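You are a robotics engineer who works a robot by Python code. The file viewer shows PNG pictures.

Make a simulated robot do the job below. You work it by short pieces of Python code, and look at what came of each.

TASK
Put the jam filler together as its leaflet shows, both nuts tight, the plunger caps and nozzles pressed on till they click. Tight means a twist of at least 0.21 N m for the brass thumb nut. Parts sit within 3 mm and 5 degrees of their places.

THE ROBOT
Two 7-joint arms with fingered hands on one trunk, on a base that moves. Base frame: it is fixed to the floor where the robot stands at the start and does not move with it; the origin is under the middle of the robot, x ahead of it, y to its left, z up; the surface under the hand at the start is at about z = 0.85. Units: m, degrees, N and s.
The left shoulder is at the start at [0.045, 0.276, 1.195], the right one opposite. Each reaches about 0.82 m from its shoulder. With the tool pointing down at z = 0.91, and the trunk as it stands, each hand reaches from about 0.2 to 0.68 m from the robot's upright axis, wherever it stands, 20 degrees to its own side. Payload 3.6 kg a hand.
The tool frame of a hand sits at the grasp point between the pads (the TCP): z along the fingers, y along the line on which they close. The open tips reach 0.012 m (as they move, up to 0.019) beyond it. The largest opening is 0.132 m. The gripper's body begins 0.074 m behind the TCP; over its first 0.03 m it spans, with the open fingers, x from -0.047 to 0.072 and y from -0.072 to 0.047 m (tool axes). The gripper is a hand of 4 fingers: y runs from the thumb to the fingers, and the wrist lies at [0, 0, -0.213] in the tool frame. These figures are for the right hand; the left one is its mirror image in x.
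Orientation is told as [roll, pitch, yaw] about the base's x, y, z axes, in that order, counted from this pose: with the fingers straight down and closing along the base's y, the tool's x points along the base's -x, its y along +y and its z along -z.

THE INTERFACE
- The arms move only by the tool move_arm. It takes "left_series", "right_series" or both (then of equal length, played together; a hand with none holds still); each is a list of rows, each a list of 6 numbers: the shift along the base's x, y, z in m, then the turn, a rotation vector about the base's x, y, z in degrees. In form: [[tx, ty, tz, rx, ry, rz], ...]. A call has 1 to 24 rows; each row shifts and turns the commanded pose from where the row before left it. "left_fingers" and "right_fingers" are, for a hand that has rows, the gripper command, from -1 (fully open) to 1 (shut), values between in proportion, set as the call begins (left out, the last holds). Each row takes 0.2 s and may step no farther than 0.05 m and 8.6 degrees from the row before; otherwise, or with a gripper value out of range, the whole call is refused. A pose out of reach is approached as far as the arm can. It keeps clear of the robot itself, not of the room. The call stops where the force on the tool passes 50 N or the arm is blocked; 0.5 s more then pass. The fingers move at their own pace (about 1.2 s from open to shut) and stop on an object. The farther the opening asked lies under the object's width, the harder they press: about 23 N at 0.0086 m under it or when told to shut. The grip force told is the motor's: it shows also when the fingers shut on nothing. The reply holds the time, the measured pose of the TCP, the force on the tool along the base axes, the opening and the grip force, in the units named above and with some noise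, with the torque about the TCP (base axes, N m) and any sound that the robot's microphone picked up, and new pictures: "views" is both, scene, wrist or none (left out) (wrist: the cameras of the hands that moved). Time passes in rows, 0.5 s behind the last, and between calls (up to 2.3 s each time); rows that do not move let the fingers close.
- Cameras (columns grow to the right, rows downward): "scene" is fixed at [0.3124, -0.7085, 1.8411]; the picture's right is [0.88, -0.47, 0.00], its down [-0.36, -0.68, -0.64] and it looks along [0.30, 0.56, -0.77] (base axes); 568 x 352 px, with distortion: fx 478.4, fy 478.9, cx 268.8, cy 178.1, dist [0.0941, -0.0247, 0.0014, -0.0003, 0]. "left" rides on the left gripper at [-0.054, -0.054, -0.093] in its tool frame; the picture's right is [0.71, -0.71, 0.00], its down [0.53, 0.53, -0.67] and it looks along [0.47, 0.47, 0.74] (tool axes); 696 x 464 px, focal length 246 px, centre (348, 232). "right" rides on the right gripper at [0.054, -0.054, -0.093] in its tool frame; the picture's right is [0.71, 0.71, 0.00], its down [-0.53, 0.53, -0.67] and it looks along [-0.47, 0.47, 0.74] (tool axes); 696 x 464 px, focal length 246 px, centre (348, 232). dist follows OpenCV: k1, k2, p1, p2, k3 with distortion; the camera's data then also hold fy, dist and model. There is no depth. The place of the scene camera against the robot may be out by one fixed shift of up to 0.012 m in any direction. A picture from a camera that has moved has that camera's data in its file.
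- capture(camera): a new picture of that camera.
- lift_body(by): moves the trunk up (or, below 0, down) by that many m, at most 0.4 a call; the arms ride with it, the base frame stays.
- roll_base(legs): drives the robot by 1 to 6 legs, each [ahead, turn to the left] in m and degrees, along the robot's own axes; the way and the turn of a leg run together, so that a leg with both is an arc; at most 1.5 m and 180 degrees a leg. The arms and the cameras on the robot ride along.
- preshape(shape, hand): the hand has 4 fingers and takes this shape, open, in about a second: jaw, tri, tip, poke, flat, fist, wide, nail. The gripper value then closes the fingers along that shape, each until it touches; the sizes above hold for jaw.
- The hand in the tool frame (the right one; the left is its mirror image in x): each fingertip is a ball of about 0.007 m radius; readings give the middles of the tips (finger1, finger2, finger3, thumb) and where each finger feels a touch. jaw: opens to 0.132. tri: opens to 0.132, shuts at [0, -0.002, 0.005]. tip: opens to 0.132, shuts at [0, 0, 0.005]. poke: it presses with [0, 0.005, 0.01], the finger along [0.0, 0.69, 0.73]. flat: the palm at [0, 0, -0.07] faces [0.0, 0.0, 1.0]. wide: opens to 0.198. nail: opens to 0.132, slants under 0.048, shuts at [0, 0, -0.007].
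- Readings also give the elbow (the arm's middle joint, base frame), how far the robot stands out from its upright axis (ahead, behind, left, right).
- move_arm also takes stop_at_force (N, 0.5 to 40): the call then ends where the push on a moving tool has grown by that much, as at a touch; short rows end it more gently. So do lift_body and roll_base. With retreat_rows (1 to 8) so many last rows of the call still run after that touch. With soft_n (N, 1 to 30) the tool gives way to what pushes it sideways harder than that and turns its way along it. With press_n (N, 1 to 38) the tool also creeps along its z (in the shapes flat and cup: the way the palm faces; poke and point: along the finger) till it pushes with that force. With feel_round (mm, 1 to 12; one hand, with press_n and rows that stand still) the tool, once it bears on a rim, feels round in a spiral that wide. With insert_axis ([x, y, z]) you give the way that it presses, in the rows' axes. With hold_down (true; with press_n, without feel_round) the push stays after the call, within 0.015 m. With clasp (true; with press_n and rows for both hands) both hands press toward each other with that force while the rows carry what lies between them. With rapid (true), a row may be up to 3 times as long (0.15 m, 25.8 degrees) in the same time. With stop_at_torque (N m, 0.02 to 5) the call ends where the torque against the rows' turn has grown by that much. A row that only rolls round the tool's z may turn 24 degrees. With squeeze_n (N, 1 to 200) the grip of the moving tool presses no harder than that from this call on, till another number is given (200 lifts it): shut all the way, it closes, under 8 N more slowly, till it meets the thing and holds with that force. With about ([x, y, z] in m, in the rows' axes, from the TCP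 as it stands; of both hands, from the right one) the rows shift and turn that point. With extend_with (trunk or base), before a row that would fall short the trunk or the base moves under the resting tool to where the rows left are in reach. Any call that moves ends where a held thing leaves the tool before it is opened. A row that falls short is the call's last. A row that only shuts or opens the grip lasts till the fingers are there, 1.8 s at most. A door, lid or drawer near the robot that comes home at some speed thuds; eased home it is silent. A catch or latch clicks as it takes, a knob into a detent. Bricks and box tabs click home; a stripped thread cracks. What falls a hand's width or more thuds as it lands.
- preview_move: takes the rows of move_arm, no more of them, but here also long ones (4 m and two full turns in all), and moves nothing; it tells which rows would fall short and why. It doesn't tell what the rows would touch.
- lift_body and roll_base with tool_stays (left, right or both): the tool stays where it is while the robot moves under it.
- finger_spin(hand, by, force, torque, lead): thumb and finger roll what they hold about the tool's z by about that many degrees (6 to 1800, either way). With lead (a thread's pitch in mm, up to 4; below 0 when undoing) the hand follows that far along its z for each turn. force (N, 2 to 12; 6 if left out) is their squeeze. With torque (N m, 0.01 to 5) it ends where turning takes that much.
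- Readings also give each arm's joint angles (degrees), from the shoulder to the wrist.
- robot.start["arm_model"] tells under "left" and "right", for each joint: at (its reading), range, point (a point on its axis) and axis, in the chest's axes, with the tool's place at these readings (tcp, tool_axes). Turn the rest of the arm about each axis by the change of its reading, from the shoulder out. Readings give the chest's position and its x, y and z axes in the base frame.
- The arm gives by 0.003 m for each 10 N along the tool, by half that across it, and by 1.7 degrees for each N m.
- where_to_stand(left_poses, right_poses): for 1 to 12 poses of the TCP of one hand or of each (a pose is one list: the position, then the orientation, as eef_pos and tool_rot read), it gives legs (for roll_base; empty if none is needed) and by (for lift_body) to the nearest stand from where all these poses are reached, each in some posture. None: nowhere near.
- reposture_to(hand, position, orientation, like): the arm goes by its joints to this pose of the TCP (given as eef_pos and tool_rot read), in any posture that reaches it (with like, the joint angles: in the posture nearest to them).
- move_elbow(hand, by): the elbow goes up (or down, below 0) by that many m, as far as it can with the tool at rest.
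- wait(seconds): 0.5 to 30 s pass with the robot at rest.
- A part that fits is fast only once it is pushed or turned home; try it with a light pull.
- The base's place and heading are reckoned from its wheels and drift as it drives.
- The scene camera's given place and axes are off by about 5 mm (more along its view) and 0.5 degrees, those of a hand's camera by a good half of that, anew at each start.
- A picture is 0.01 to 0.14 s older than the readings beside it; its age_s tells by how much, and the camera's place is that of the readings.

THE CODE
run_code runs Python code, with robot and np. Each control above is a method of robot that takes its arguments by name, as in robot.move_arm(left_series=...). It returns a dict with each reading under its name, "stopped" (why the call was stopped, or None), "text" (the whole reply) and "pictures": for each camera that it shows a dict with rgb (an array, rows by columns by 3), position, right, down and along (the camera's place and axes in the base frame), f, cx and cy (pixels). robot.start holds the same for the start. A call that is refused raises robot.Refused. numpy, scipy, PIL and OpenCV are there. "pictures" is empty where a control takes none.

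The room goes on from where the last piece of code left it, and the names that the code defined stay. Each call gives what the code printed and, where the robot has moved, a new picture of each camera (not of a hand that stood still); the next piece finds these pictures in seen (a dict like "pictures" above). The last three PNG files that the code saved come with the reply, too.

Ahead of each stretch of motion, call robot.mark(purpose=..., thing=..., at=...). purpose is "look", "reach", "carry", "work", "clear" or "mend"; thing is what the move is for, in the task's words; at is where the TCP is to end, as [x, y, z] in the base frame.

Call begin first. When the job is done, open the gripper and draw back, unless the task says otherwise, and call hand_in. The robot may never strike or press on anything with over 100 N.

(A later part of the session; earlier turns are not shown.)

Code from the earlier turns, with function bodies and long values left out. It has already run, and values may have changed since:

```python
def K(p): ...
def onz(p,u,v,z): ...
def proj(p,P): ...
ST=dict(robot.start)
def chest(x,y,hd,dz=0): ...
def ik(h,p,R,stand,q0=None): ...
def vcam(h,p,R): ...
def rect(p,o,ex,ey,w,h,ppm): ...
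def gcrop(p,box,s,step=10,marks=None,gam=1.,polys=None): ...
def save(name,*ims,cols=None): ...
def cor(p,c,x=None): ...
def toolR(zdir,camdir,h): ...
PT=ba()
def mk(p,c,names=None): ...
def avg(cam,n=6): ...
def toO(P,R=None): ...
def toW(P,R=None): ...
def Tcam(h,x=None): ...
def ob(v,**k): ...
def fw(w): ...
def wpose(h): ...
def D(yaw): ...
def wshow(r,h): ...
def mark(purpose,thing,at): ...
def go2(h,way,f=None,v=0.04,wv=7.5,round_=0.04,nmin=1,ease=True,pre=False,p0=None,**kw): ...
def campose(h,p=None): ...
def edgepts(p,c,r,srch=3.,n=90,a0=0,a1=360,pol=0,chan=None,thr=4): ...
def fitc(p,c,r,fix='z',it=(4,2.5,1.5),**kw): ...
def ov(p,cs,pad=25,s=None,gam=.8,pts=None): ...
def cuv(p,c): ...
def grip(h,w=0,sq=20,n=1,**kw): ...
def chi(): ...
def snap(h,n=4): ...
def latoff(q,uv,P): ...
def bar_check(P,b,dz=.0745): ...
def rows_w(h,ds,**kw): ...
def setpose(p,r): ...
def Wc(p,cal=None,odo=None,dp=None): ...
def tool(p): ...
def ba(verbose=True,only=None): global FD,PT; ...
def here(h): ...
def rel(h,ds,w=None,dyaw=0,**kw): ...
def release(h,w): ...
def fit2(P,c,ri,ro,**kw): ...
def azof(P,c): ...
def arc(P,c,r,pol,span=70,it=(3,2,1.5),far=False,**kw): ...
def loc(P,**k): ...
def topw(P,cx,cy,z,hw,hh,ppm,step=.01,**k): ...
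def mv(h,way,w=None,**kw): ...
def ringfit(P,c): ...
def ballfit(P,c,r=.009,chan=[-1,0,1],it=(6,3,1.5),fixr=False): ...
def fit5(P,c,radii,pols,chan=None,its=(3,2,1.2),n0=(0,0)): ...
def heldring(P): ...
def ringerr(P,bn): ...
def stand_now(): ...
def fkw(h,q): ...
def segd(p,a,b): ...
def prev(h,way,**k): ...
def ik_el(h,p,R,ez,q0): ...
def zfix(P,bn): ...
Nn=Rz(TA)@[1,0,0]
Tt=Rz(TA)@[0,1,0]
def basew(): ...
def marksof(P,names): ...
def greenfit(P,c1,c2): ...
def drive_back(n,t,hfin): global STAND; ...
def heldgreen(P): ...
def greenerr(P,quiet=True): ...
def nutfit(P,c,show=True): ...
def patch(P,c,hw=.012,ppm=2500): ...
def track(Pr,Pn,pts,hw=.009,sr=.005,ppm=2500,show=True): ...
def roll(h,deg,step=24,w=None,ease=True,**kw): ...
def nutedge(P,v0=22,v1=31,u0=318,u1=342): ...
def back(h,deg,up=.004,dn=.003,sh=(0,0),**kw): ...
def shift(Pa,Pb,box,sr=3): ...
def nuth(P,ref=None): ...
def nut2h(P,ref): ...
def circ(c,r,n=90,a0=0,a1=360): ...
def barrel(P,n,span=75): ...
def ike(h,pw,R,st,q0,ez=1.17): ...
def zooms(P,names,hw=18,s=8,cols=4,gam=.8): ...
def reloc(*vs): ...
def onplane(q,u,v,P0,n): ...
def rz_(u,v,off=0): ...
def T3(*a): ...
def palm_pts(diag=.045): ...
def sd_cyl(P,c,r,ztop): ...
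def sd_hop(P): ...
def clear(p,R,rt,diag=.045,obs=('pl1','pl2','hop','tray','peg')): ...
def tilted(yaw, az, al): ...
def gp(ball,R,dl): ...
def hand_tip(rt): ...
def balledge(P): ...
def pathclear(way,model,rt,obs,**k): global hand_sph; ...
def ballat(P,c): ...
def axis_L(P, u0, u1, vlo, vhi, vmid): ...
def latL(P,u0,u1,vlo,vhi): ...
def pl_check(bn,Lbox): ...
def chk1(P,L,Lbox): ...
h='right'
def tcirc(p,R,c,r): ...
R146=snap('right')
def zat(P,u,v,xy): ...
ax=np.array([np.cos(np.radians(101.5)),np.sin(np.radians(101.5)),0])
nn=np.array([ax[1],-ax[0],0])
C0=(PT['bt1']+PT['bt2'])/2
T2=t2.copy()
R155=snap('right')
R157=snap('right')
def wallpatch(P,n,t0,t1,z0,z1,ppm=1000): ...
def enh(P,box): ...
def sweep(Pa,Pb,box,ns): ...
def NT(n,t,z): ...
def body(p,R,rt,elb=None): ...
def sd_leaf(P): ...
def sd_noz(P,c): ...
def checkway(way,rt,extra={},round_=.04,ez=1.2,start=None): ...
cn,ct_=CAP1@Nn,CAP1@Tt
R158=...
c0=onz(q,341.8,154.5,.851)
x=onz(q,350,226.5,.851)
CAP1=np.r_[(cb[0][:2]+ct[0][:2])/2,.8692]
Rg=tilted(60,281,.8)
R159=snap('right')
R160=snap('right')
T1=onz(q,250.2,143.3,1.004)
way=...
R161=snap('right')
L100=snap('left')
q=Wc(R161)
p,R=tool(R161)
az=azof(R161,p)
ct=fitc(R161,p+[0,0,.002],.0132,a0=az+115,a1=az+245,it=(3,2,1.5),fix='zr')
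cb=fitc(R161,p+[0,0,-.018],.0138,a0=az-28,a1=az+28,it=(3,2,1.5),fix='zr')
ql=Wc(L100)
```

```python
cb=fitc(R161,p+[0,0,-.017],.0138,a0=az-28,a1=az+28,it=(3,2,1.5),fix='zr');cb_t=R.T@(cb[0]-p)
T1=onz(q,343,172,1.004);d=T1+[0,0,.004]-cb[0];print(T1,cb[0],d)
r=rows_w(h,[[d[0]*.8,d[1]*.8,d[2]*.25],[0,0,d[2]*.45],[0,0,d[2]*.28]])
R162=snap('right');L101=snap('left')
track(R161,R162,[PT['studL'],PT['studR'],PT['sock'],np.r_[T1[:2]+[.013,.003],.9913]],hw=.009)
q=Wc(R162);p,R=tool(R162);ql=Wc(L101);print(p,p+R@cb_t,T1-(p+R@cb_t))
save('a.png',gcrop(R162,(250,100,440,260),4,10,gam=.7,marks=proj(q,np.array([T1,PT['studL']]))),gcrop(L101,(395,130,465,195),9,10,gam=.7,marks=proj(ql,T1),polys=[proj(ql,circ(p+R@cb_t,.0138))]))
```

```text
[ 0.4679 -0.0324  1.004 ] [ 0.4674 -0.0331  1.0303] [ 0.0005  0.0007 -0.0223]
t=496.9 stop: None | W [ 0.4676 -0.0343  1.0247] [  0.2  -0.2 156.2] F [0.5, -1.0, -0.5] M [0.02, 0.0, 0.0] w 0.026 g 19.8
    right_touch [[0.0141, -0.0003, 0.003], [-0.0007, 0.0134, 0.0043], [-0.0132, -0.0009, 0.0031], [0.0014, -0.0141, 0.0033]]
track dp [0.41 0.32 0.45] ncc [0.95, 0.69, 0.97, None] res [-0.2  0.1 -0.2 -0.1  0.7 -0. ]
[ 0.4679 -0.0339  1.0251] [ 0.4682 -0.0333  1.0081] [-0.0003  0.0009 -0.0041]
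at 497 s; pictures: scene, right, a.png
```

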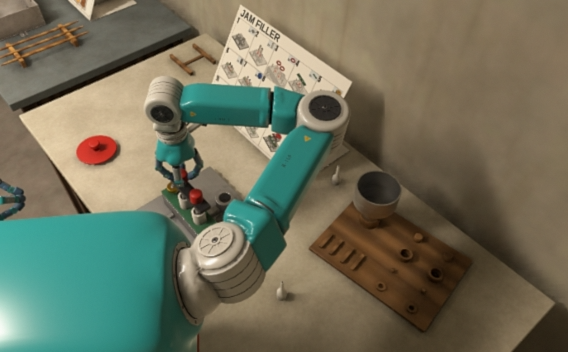

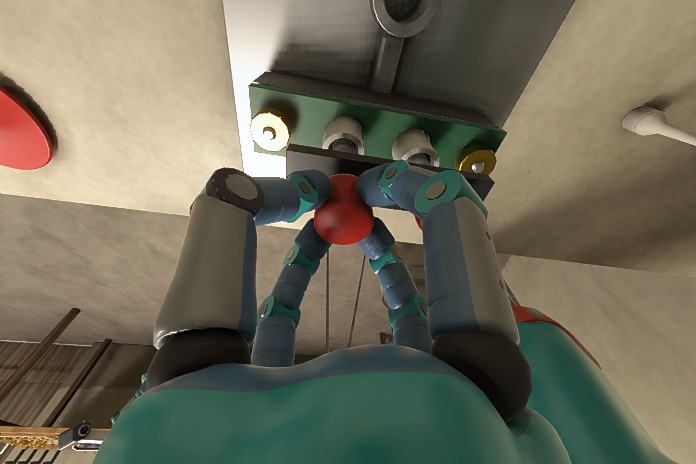

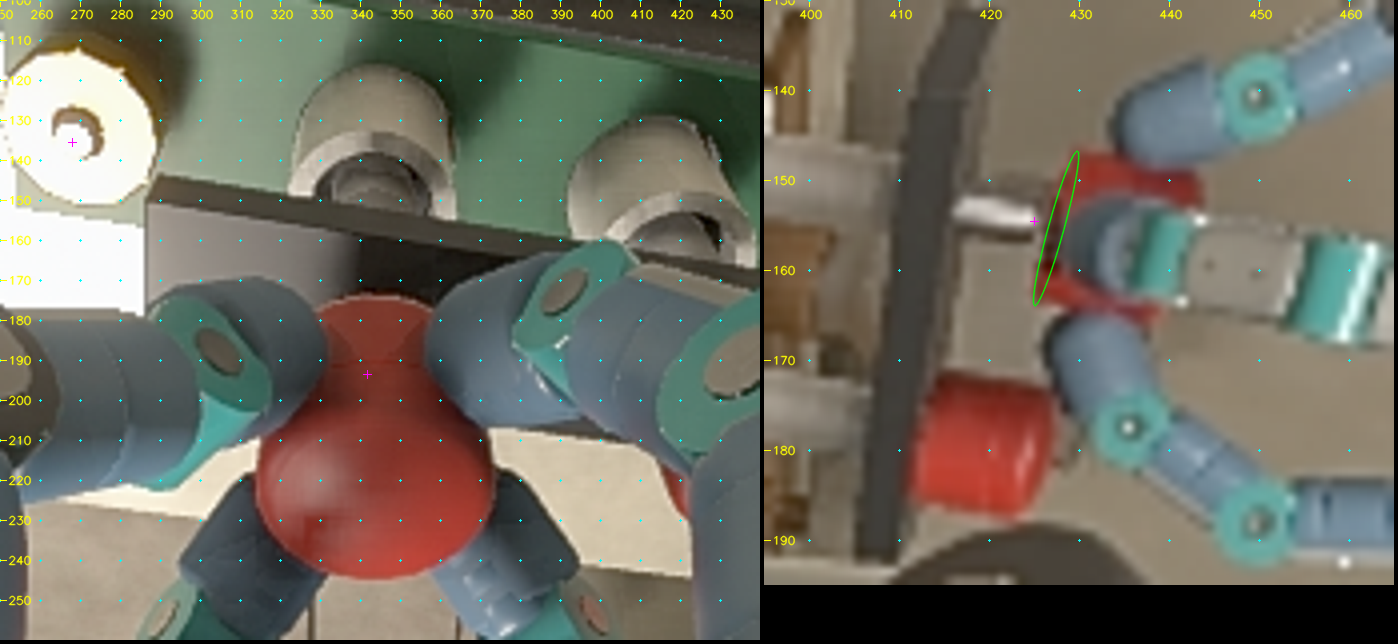

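```python
r=rows_w(h,[[-.0006,.0008,-.001],[0,0,-.003],[0,0,-.003],[0,0,-.003],[0,0,-.003]],stop_at_force=3)
R163=snap('right');L102=snap('left')
track(R161,R163,[PT['studL'],PT['studR'],PT['sock']],hw=.009)
q=Wc(R163);p,R=tool(R163);ql=Wc(L102);print(p,p+R@cb_t,'studL seen',onz(Wc(R161),275.5,122,.9365),PT['studL'])
save('a.png',gcrop(R163,(250,100,440,260),4,10,gam=.7),gcrop(L102,(385,130,455,195),9,10,gam=.7))
```

```text
t=498.4 stop: None | W [ 0.4661 -0.034   1.0113] [  0.2  -0.2 156.2] F [0.3, 0.0, 0.1] M [0.01, 0.01, 0.0] w 0.026 g 20.5
    right_touch [[0.0139, -0.0004, 0.003], [-0.001, 0.013, 0.0039], [-0.0127, -0.0013, 0.0032], [0.0007, -0.0141, 0.0039]]
track dp [ 0.91 -0.19  1.68] ncc [0.93, 0.73, 0.94] res [-0.   0.7 -1.2 -0.1  1.1 -0.2]
[ 0.4679 -0.0337  1.0128] [ 0.4682 -0.0331  0.9958] studL seen [0.455  0.0197 0.9365] [0.4532 0.0199 0.9365]
at 498 s; pictures: scene, right, a.png
```

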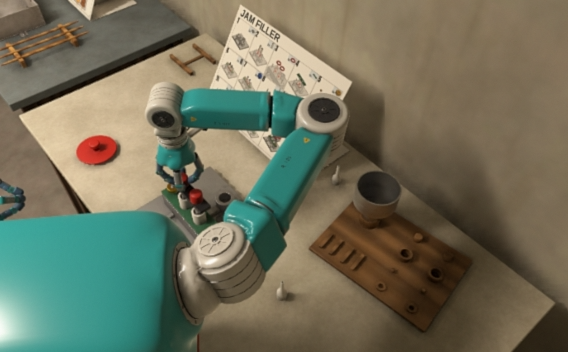

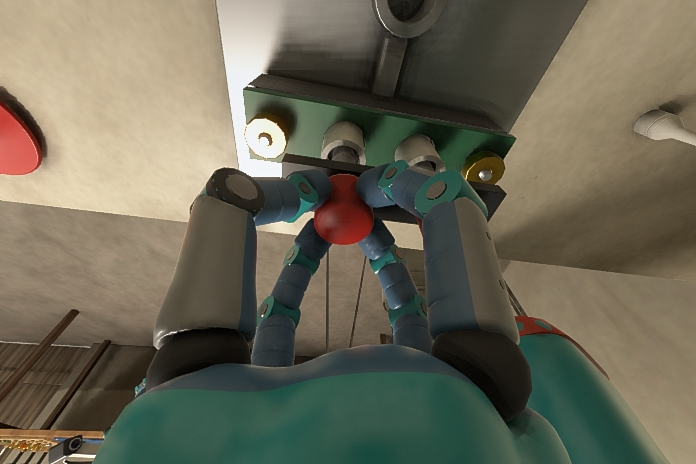

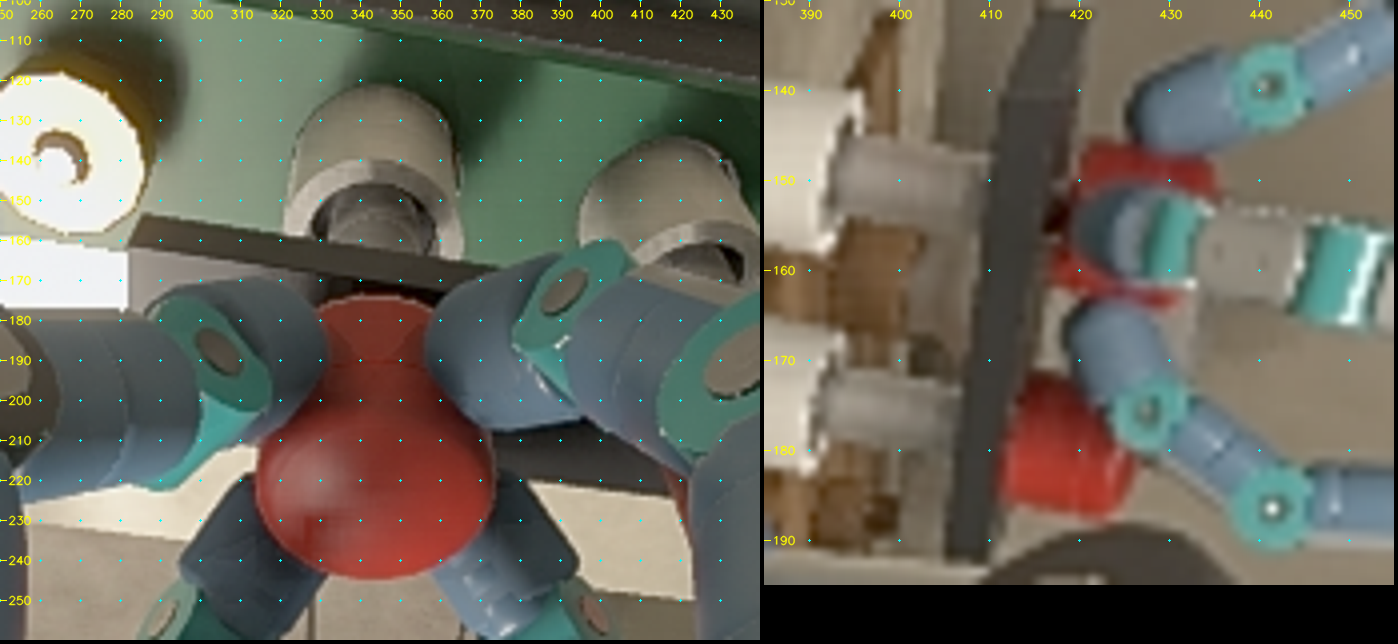

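```python
mark('work','red plunger cap',T1+[0,0,.004])
r=rows_w(h,[[-.0012,.0003,-.0015]]+[[0,0,-.0015]]*6,stop_at_force=18)
R164=snap('right');L103=snap('left')
save('a.png',gcrop(R164,(250,100,440,260),4,10,gam=.7),gcrop(L103,(385,130,455,195),9,10,gam=.7))
```

```text
t=500.3 stop: None | W [ 0.4655 -0.0324  1.0079] [  0.1   0.1 156.3] F [-0.5, -1.5, 14.6] M [-0.09, 0.04, 0.01] w 0.0263 g 20.2
   > heard: snap
    right_touch [[0.0135, 0.0003, 0.0026], [-0.0006, 0.013, 0.0035], [-0.0137, -0.0008, 0.0025], [0.0007, -0.0134, 0.0035]]
at 500 s; pictures: scene, right, a.png
```

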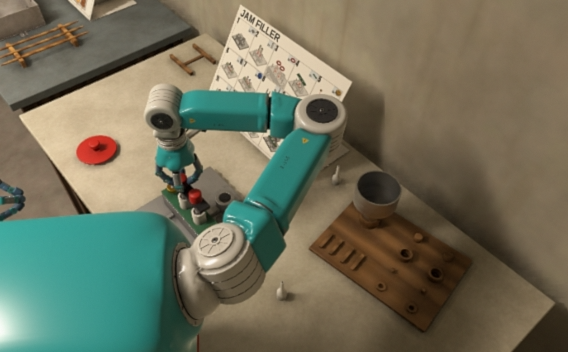

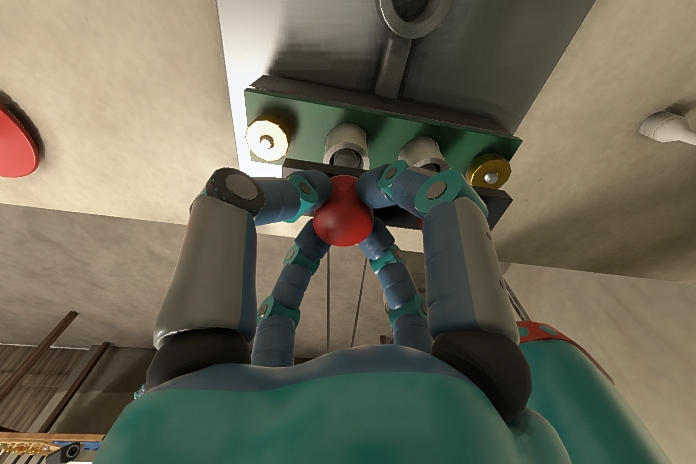

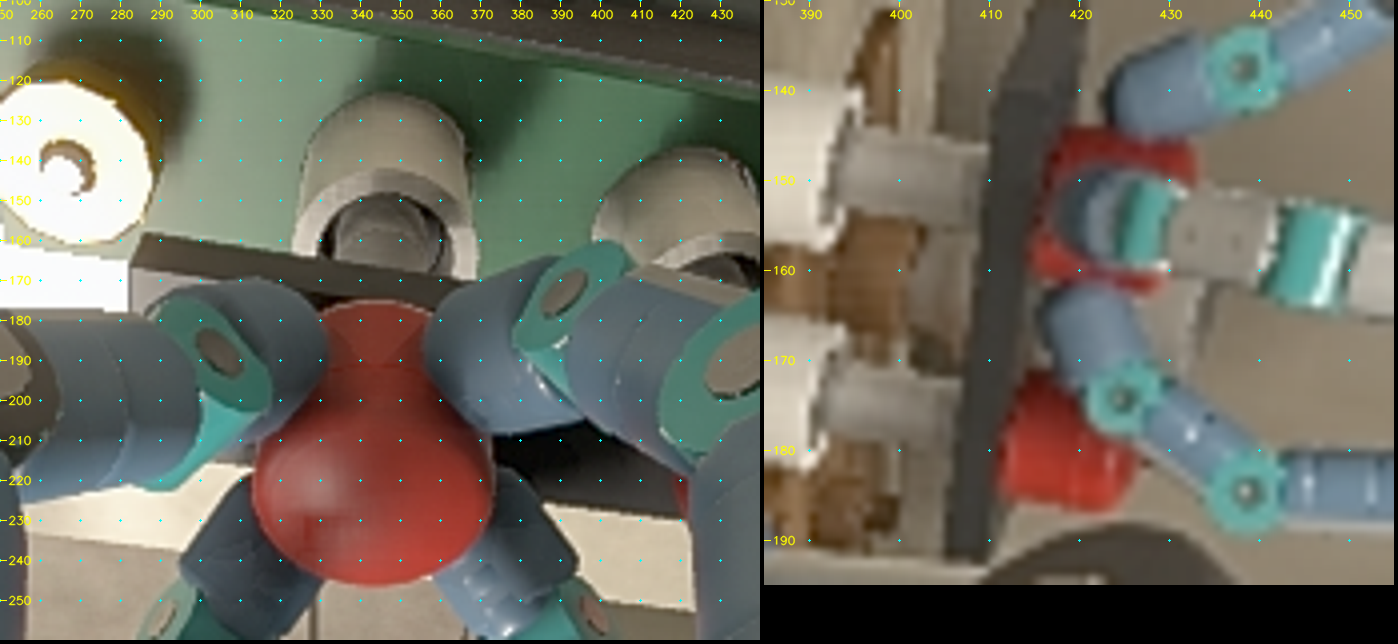

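```python
r=rows_w(h,[[0,0,.0025],[0,0,.0025],[0,0,.0025],[0,0,0],[0,0,0],[0,0,0]]);print(r.get('right_mean force'))
R165=snap('right');L104=snap('left')
for P in(L103,L104): print(shift(L102,P,(400,170,411,193)),shift(L102,P,(406,130,418,144)))
save('a.png',gcrop(R165,(250,100,440,260),4,10,gam=.7),gcrop(L104,(385,130,455,195),9,10,gam=.7))
```

```text
t=502.0 stop: None | W [ 0.4662 -0.0313  1.0077] [  0.3   0.1 156.2] F [-0.4, 0.1, 0.9] M [-0.03, 0.07, -0.02] w 0.0263 g 20.1
    right_touch [[0.0141, -0.0003, 0.0026], [-0.0008, 0.0137, 0.0042], [-0.013, -0.0008, 0.0022], [0.0006, -0.0138, 0.0037]]
[-0.97, -0.39, 0.34]
(array([ 0.   , -0.375]), 0.951) (array([-0.25 , -0.875]), 0.952)
(array([ 0.   , -0.125]), 0.966) (array([ 0.   , -0.125]), 0.982)
at 502 s; pictures: scene, a.png
```

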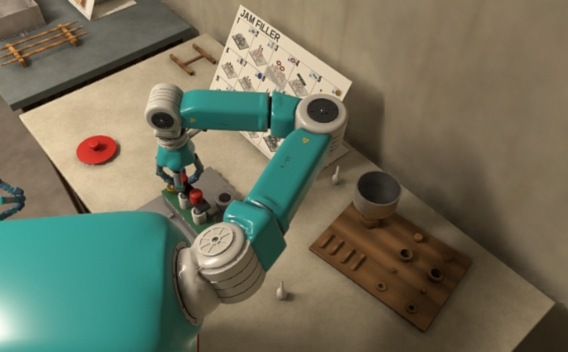

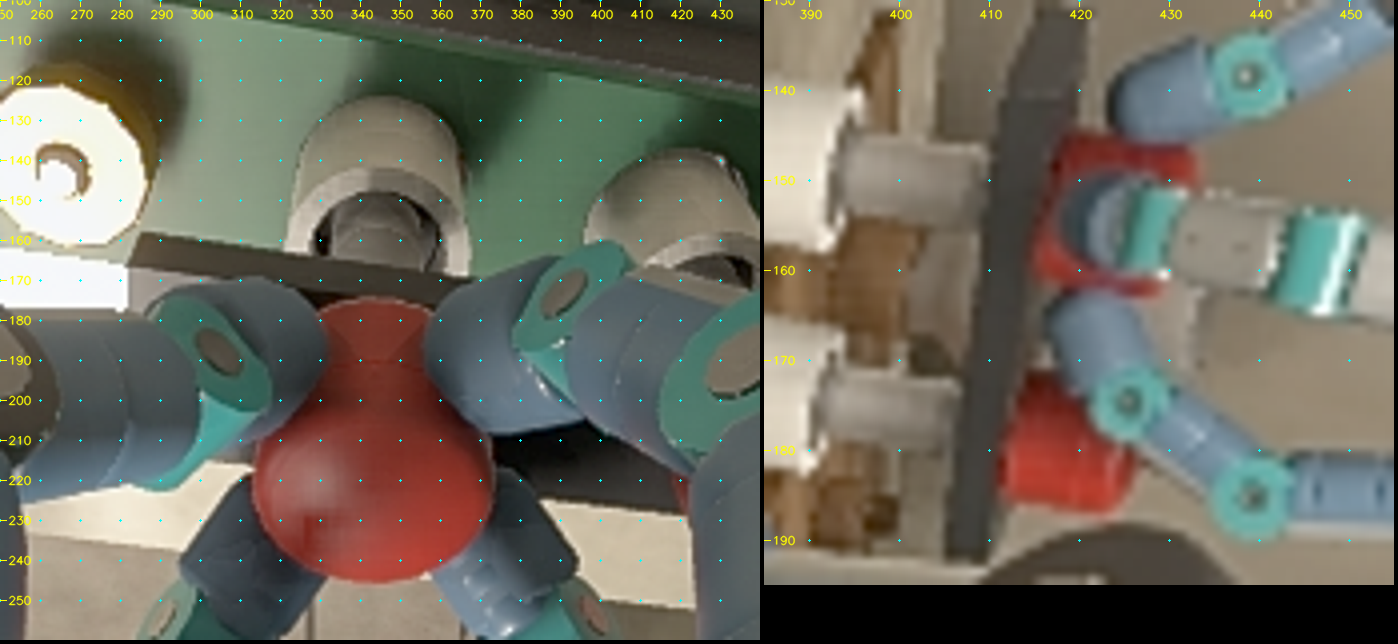

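```python
r=rows_w(h,[[0,0,.0018],[0,0,0],[0,0,0],[0,0,0]]);print(r.get('right_mean force'))
L105=snap('left')
print(shift(L102,L105,(400,170,411,193)),shift(L102,L105,(406,130,418,144)),shift(L104,L105,(416,143,434,163)))
```

```text
t=503.3 stop: None | W [ 0.4662 -0.0328  1.0101] [  0.3   0.1 156.2] F [-0.9, -0.4, -1.7] M [-0.03, 0.07, 0.01] w 0.0264 g 20.1
    right_touch [[0.014, 0.0, 0.0032], [-0.0009, 0.0131, 0.0038], [-0.0131, -0.0009, 0.0027], [0.001, -0.0138, 0.0033]]
[-0.37, -0.57, -1.79]
(array([-0.125,  0.   ]), 0.964) (array([1.75, 0.5 ]), 0.965) (array([1.25 , 0.625]), 0.943)
at 503 s; pictures: scene
```

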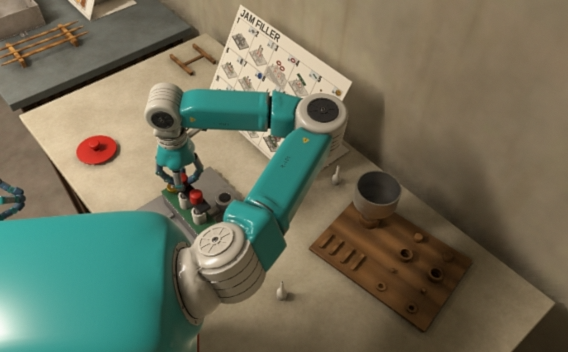

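```python
r=rows_w(h,[[-.0008,0,-.0018]])
p,R=toW(*here(h))
mark('clear','red plunger cap',p+[0,0,.037])
r=release(h,.038)
r=rows_w(h,[[0,0,.008],[0,0,.018],[0,0,.011]])
R166=snap('right');L106=snap('left')
NZ1=PT['noz1'].copy();nn_,nt_=NZ1@Nn,NZ1@Tt
caps=lambda P:np.minimum(sd_cyl(P,T2,.014,1.014),sd_cyl(P,T1,.014,1.014))
way=[(NT(.6,-.2,1.052),D(152)),(NT(.76,-.282,1.03),tilted(146,281,2)),(NT(.808,-.274,.985),tilted(146,281,2.5)),(NT(nn_,nt_-.003,.94),tilted(146,281,2.5))]
checkway(way+[(NT(nn_,nt_,.871),tilted(146,281,1))],.026,dict(hop=sd_hop,caps=caps));mv(h,way,pre=True)
save('a.png',gcrop(R166,(250,90,490,240),4,10,gam=.7),gcrop(L106,(365,100,445,195),7,10,gam=.7),cols=1)
```

```text
t=504.0 stop: None | W [ 0.4659 -0.033   1.0076] [  0.3   0.2 156.2] F [-0.2, -0.3, 0.8] M [-0.03, -0.01, -0.04] w 0.0268 g 19.8
    right_touch [[0.0142, -0.0003, 0.0035], [-0.0007, 0.0128, 0.0035], [-0.0126, -0.0012, 0.0031], [0.0012, -0.0146, 0.0033]]
t=505.3 stop: None | W [ 0.4659 -0.0329  1.0077] [  0.2   0.2 156.2] F [-0.8, -0.4, 0.3] M [0.0, 0.02, 0.0] w 0.0386 g 0.0
t=506.3 stop: None | W [ 0.4669 -0.0341  1.0454] [  0.2   0.2 156.2] F [-0.3, -0.4, 0.3] M [-0.03, -0.01, 0.0] w 0.0383 g 0.0
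leaf (0.0092, [-0.048, 0.0, -0.032], [0.813, -0.265, 0.9])
wall (0.0452, [0.062, -0.062, -0.115], [0.813, -0.264, 0.871])
table (0.0075, [0.026, 0.0, 0.005], [0.813, -0.264, 0.871])
hop (0.0408, [-0.0, 0.048, -0.032], [0.807, -0.273, 0.977])
caps (0.0199, [-0.026, -0.0, 0.005], [0.46, -0.127, 1.046])
q min [ 37.  57. -84.  78. -86.  64.  17.   0.] max [ 77.  90. -25. 123. -79. 102.  83.   0.] end [ 63.  83. -84.  78. -79.  64.  17.   0.]
13 rows; every row is in reach
at 506 s; pictures: scene, right, a.png
```

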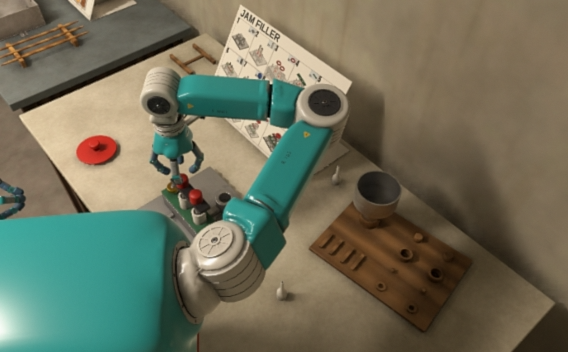

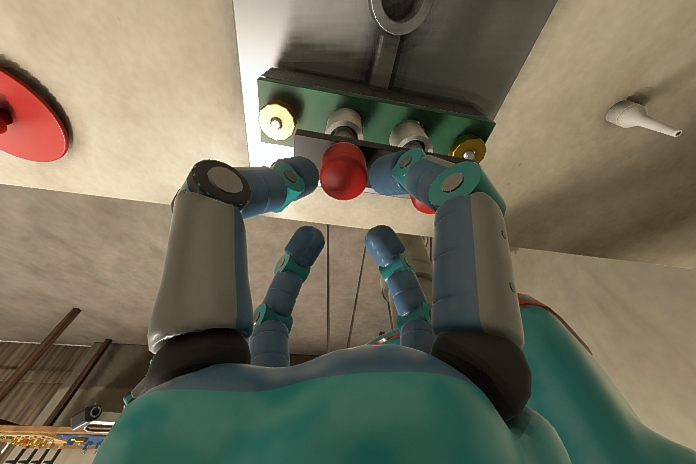

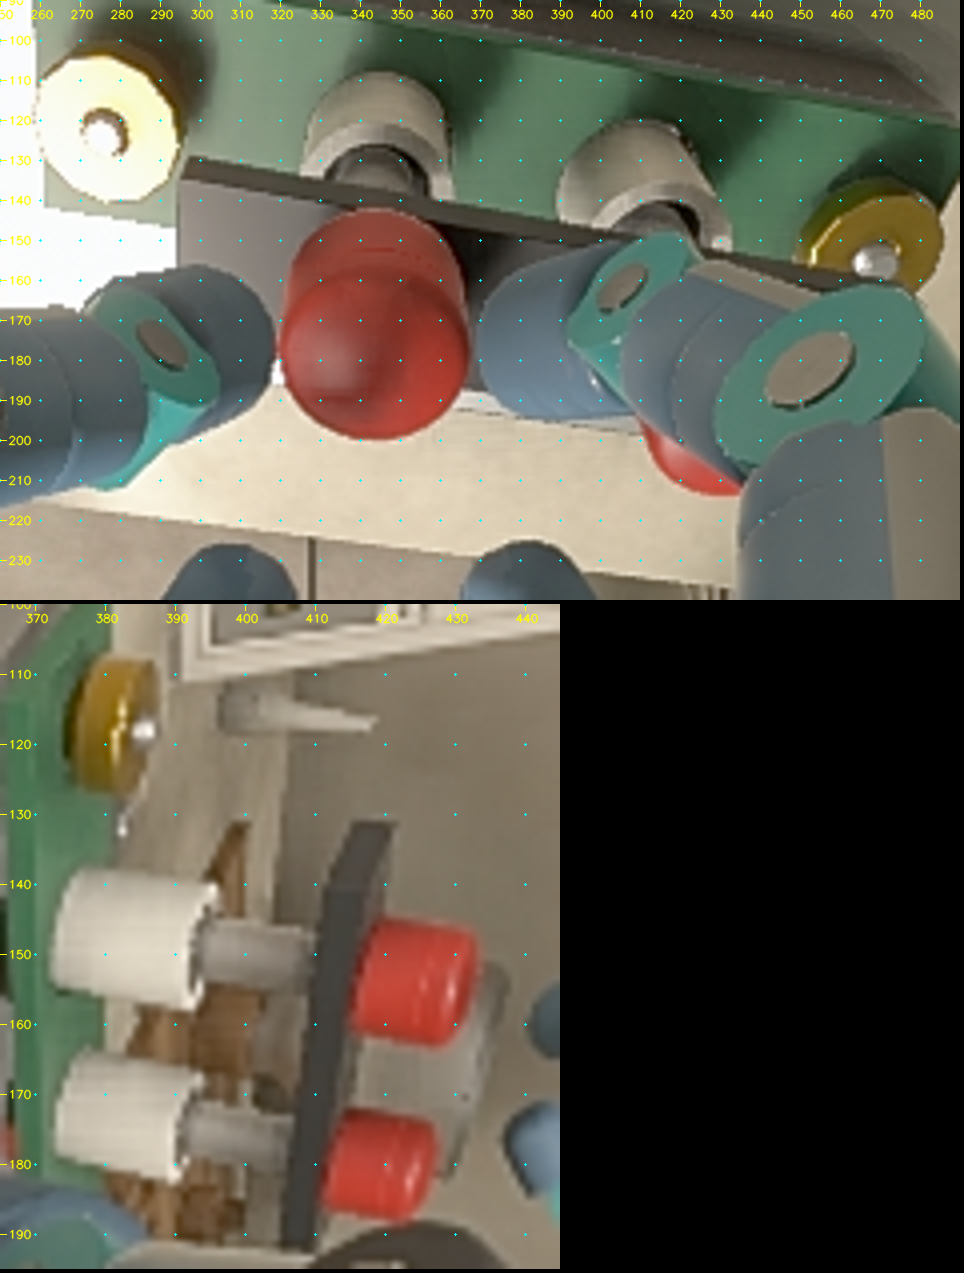

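```python
way=[(NT(.6,-.2,1.052),D(158)),(NT(.76,-.284,1.03),tilted(160,281,2)),(NT(.808,-.276,.985),tilted(160,281,2.5)),(NT(nn_,nt_-.004,.94),tilted(160,281,2.5))]
checkway(way+[(NT(nn_,nt_-.001,.895),tilted(160,281,2)),(NT(nn_,nt_,.871),tilted(160,281,1))],.026,dict(hop=sd_hop,caps=caps),round_=.03)
if mv(h,way,pre=True):
    mark('reach','white nozzle',NT(nn_,nt_,.871))
    r=mv(h,way,w=.038)
    R167=snap('right');L107=snap('left');print(ST['right_joint angles'],toW(ST['right_elbow']))
    save('b.png',gcrop(R167,(310,125,380,225),8,10,marks=marksof(R167,['noz1']),gam=.7),gcrop(L107,(385,70,530,170),5,10,gam=.8))
```

```text
leaf (0.0103, [-0.029, -0.034, -0.085], [0.813, -0.265, 0.9])
wall (0.0477, [0.062, -0.062, -0.115], [0.813, -0.267, 0.92])
table (0.0074, [-0.0, 0.026, 0.005], [0.813, -0.264, 0.871])
hop (0.0313, [0.0, 0.048, -0.032], [0.807, -0.275, 0.977])
caps (0.0199, [-0.026, -0.0, 0.005], [0.46, -0.127, 1.046])
q min [ 36.  57. -84.  78. -86.  64.   3.   0.] max [ 77.  90. -24. 123. -79. 102.  83.   0.] end [ 63.  83. -84.  78. -79.  64.   3.   0.]
13 rows; every row is in reach
t=509.4 stop: None | W [ 0.8477 -0.1045  0.9418] [ -2.1  -1.1 159.9] F [0.0, 0.4, 0.1] M [0.0, -0.03, -0.01] w 0.0384 g 0.1
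[56.5, 88.4, -65.4, 83.4, -81.4, 75.5, 4.8] [ 0.7467 -0.3776  1.2147]
at 509 s; pictures: scene, right, b.png
```

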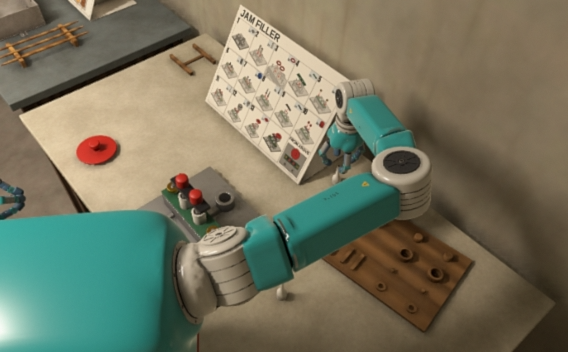

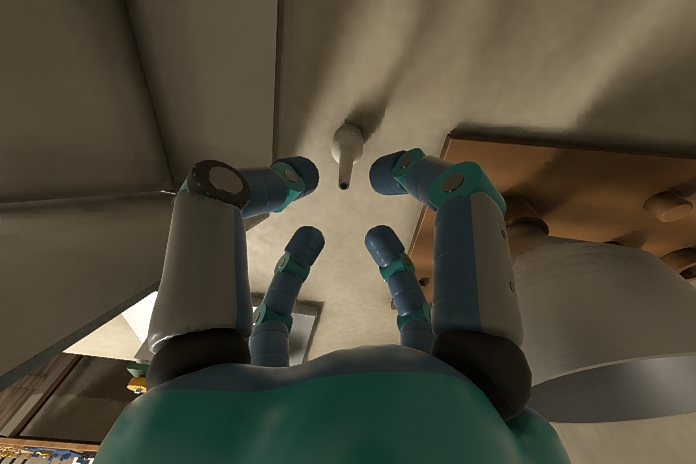

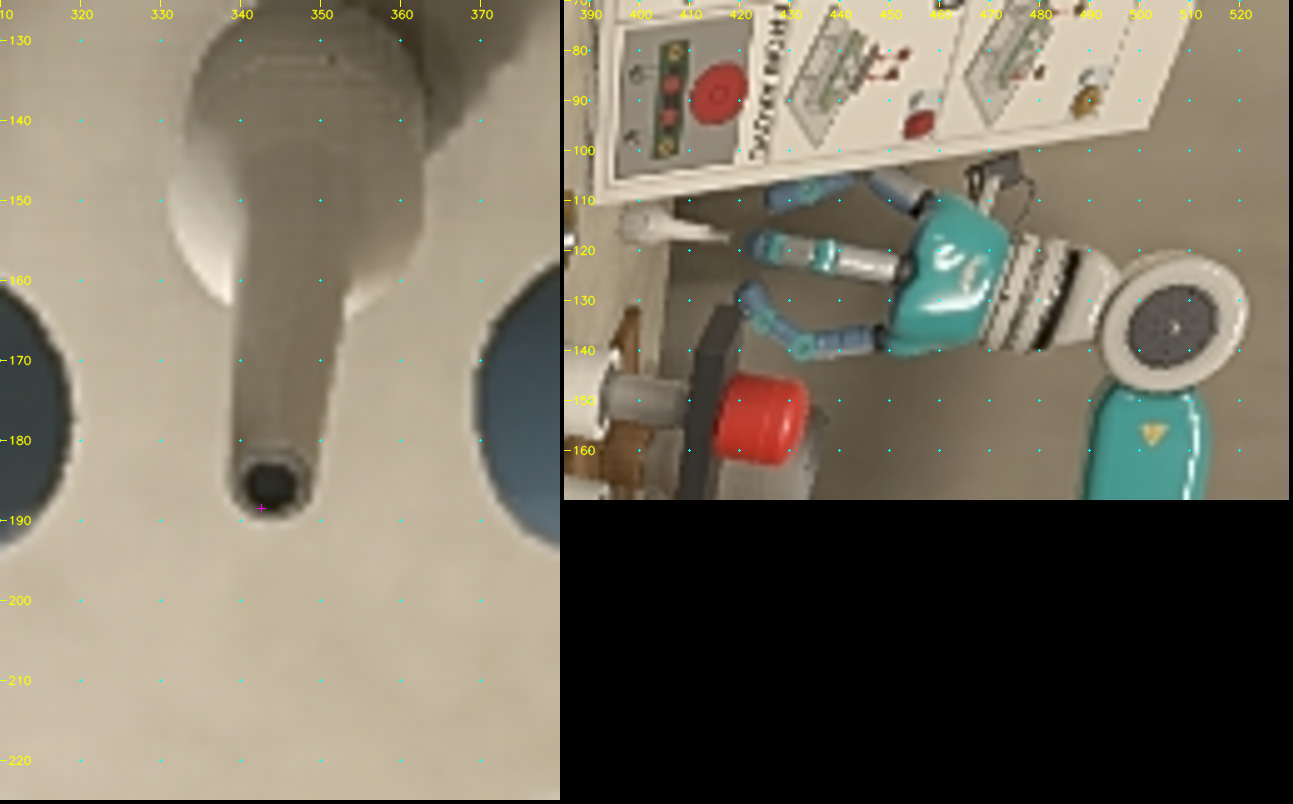

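```python
q=Wc(R167);tp=onz(q,343.8,185.6,.9157);print(tp,tool(R167)[0])
az=azof(R167,tp);cb=fitc(R167,np.r_[tp[:2],.851],.0115,a0=az-80,a1=az+80,it=(4,2,1.5));print(cb)
print('leaflet foot t',onz(q,278,60,.851)@Tt,'noz t',tp@Tt)
def prof(P,c,zs,rs): return [proj(Wc(P),circ(np.r_[c[:2],z],r)) for z,r in zip(zs,rs)]
zs=[.851,.864,.870,.879,.9157];rs=[.0115,.0115,.0115,.0055,.003]
t2_=onz(Wc(R155),627.5,190.5,.9157)
t3_=onz(Wc(R146),686,265,.9157);print(t2_,t3_)
save('a.png',gcrop(R155,(555,135,640,205),8,10,gam=.8),gcrop(R155,(555,135,640,205),8,10,gam=.8,polys=prof(R155,t2_,zs,rs)),gcrop(R146,(615,210,696,275),8,10,gam=.8),gcrop(R146,(615,210,696,275),8,10,gam=.8,polys=prof(R146,t3_,zs,rs)),cols=2)
save('b.png',gcrop(R167,(320,115,380,200),9,10,gam=.6,polys=prof(R167,tp,zs,rs)))
```

```text
[ 0.8504 -0.1018  0.9157] [ 0.8481 -0.1043  0.9412]
(array([ 0.8509, -0.1017,  0.851 ]), np.float64(0.01071190317736149), 85, 0.07)
leaflet foot t -0.21099650094242833 noz t -0.2641923252229779
[ 0.5655 -0.3156  0.9157] [ 0.8438 -0.1004  0.9157]
at 509 s; pictures: a.png, b.png
```

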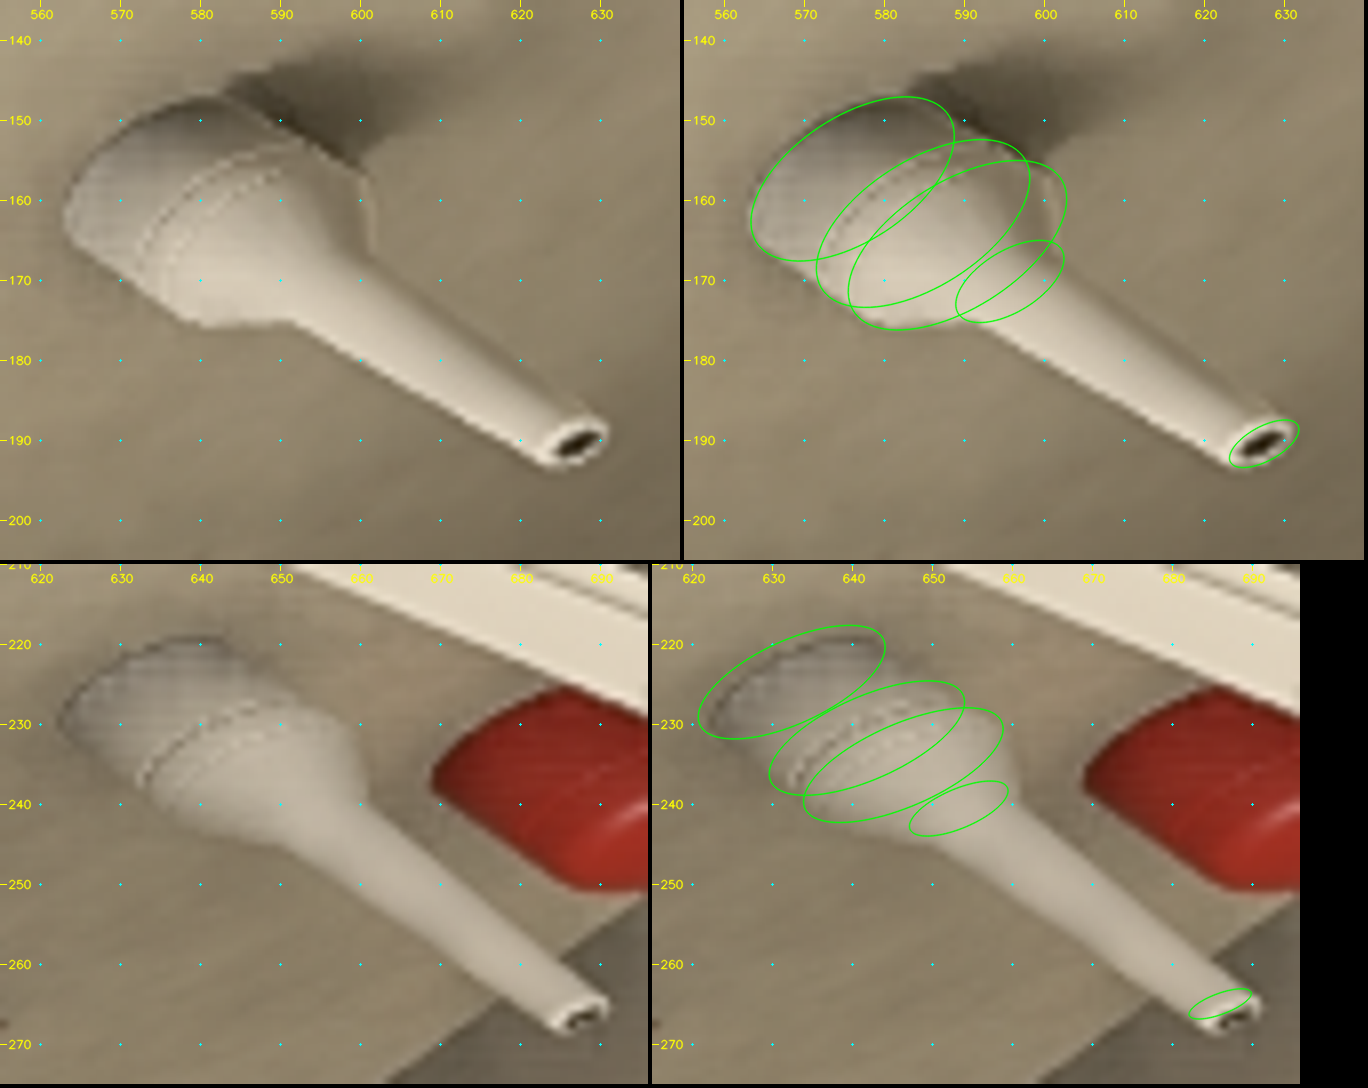

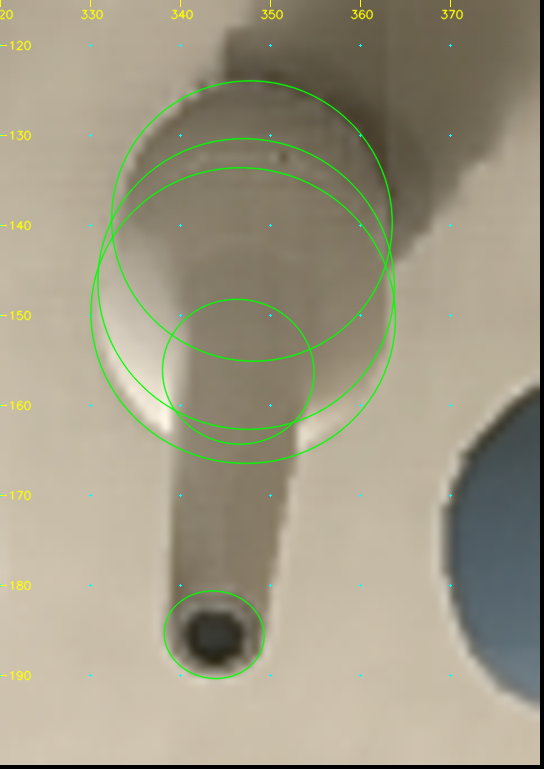

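```python
NZ1=np.array([.8506,-.1018,.8668])
mark('reach','white nozzle',NZ1)
r=mv(h,[(NZ1+[0,-.001,.03],tilted(160,281,1.8)),(NZ1,tilted(160,281,.8))],round_=.015,v=.02,stop_at_force=3)
R168=snap('right');q=Wc(R168);p,R=tool(R168)
cb=fitc(R168,np.r_[NZ1[:2],.851],.0108,a0=az-70,a1=az+70,it=(6,3,1.5),fix='zr');print(cb,p)
save('b.png',gcrop(R168,(300,160,390,330),6,10,gam=.6,polys=prof(R168,cb[0],[.851,.869,.9157],[.0108,.0108,.003])))
```

```text
t=512.7 stop: None | W [ 0.85   -0.1026  0.8644] [ -0.9  -0.7 160. ] F [-0.7, 0.1, 1.0] M [0.01, -0.01, 0.01] w 0.0384 g 0.1
(array([ 0.8497, -0.1024,  0.851 ]), 0.0108, 76, 0.08) [ 0.8504 -0.102   0.8645]
at 513 s; pictures: scene, right, b.png
```

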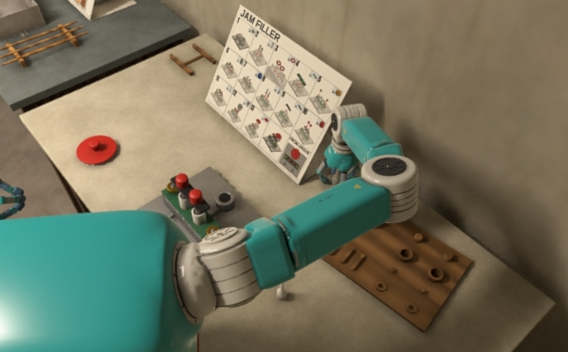

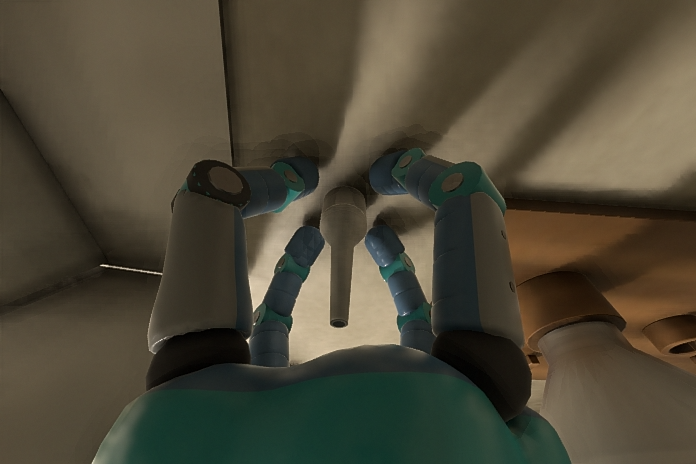

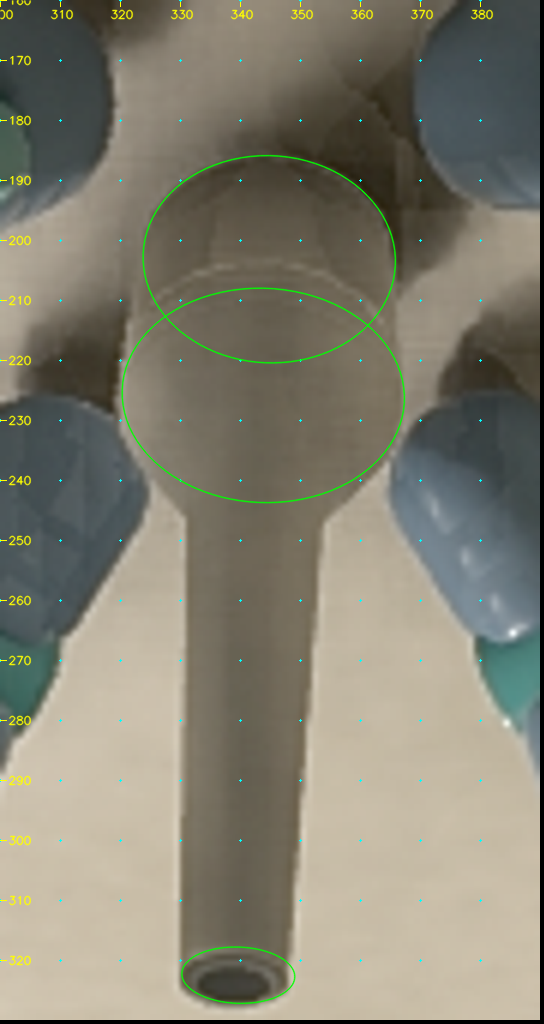

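```python
r=rows_w(h,[[-.0005,-.0003,.0028]])
r=grip(h,0,20,n=2)
R169=snap('right');p,R=tool(R169);print(p)
save('b.png',gcrop(R169,(300,160,390,330),6,10,gam=.6,polys=prof(R169,cb[0],[.851,.869,.9157],[.0108,.0108,.003])))
```

```text
t=513.2 stop: None | W [ 0.851  -0.1015  0.8678] [ -0.9  -0.8 160. ] F [0.8, -0.5, 0.2] M [-0.04, -0.01, -0.01] w 0.0384 g 0.0
t=515.0 stop: None | W [ 0.851  -0.1016  0.8676] [ -0.9  -0.8 160.1] F [0.3, 0.0, 0.1] M [0.02, -0.02, 0.0] w 0.0166 g 19.8
    right_touch [[0.0078, 0.0013, 0.0041], [-0.001, 0.0135, 0.0041], [-0.013, 0.001, 0.0037], [-0.001, -0.0065, 0.0042]]
[ 0.8505 -0.1014  0.8671]
at 515 s; pictures: scene, right, b.png
```

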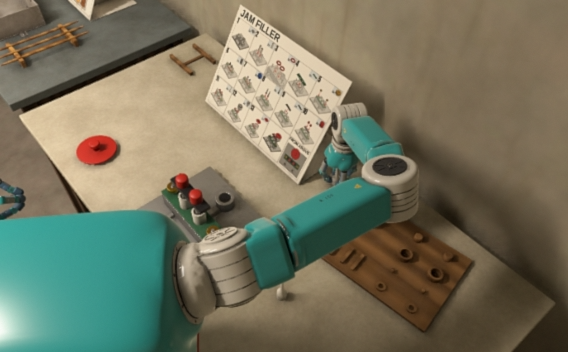

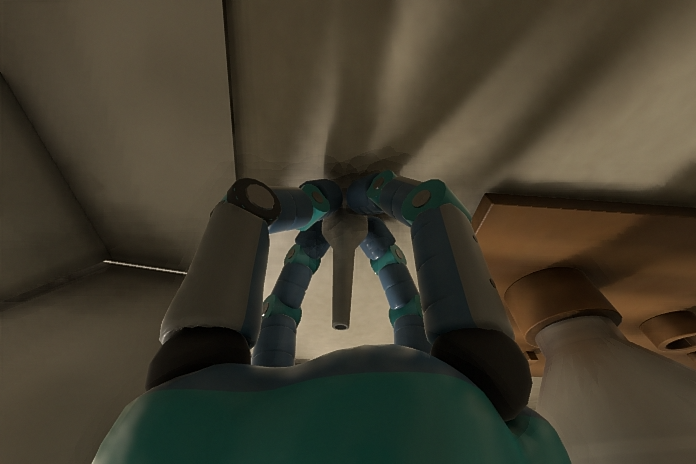

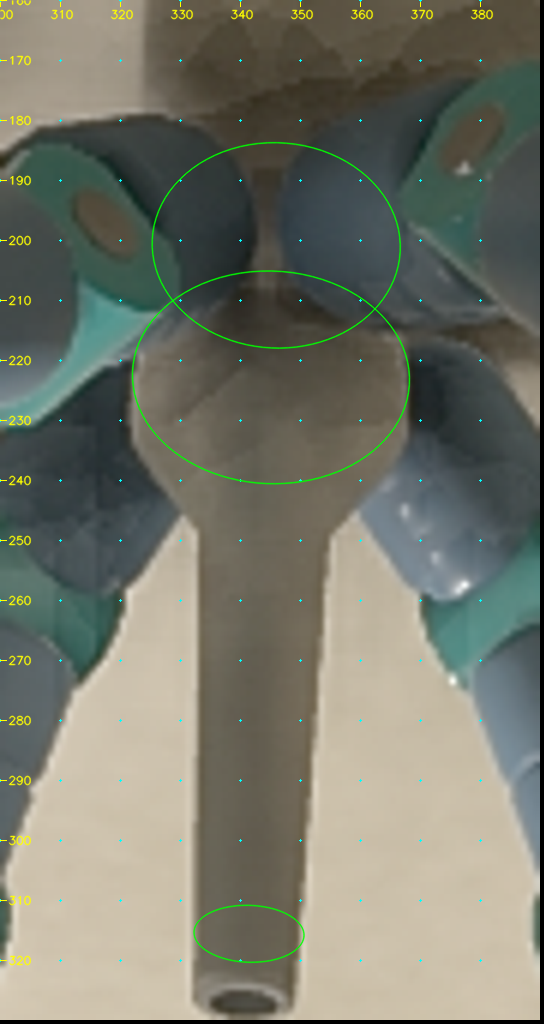

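```python
q=Wc(R169);p,R=tool(R169)
tp=R.T@(onz(q,340.3,326.8,.9157)-p);print('tip',tp)
az=azof(R169,p)
sh=fitc(R169,np.r_[(p+R@[-.003,.003,0])[:2],.869],.0108,a0=az+70,a1=az+110,it=(3,2,1.5),fix='zr');print(R.T@(sh[0]-p))
print(ST['right_fingertips'],ST['right_touch'])
for uv in[(343.8,249)]: print('neck',R.T@(onz(q,*uv,.880)-p))
SL=PT['spigL'];print(SL@Nn,SL@Tt,PT['spigR']@Nn,PT['spigR']@Tt)
def sd_box(P,c,hn,ht,z0,z1):
    d=P-c;a=np.c_[abs(d@nn)-hn,abs(d@ax)-ht,np.maximum(z0-P[:,2],P[:,2]-z1)];return np.linalg.norm(np.maximum(a,0),axis=1)+np.minimum(a.max(1),0)
def sd_filler(P):
    return np.min([sd_box(P,C0,.025,.101,.86,.917),sd_box(P,C0+nn*.001,.0137,.06,.9813,.9915),sd_cyl(P,PT['bt1'],.0149,.951),sd_cyl(P,PT['bt2'],.0149,.951),sd_cyl(P,PT['studL'],.0175,.934),sd_cyl(P,PT['studR'],.0175,.934),
     np.where(P[:,2]>.985,np.minimum(sd_cyl(P,PT['bt1']+nn*.0015,.014,1.014),sd_cyl(P,PT['bt2']+nn*.0015,.014,1.014)),1)],0)
for yaw in(236.5,326.5):
    for al in (0,3):
        w_=[np.inf,None]
        for z in np.arange(.897,.96,.004):
            Rr=tilted(yaw,191.5,al);pp=np.r_[SL[:2],z]-Rr@[-.003,.003,0];B=body(pp,Rr,.017);d=sd_filler(B[:,:3])-B[:,3]
            if d.min()<w_[0]: w_=[round(d.min(),4),round(z,3),np.round(Rr.T@(B[d.argmin(),:3]-pp),3)]
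        print(yaw,al,w_)
```

```text
tip [-0.0068  0.0052 -0.0486]
[-0.0037  0.0036 -0.0019]
[[0.0106, 0.0, 0.0036], [0.0006, 0.0176, 0.0054], [-0.0159, -0.0003, 0.0042], [0.0006, -0.0102, 0.0041]] [[0.0078, 0.0013, 0.0041], [-0.001, 0.0135, 0.0041], [-0.013, 0.001, 0.0037], [-0.001, -0.0065, 0.0042]]
neck [-0.0047  0.0046 -0.0129]
0.3836564445195994 -0.09536022180612938 0.3845205141855465 -0.20518211757647656
236.5 0 [np.float64(0.004), np.float64(0.897), array([ 0.   ,  0.039, -0.024])]
236.5 3 [np.float64(0.0057), np.float64(0.897), array([ 0.   ,  0.039, -0.024])]
326.5 0 [np.float64(0.0079), np.float64(0.897), array([-0.   ,  0.041, -0.028])]
326.5 3 [np.float64(0.0097), np.float64(0.897), array([-0.039,  0.   , -0.024])]
at 515 s; pictures: none, as the robot has not moved
```

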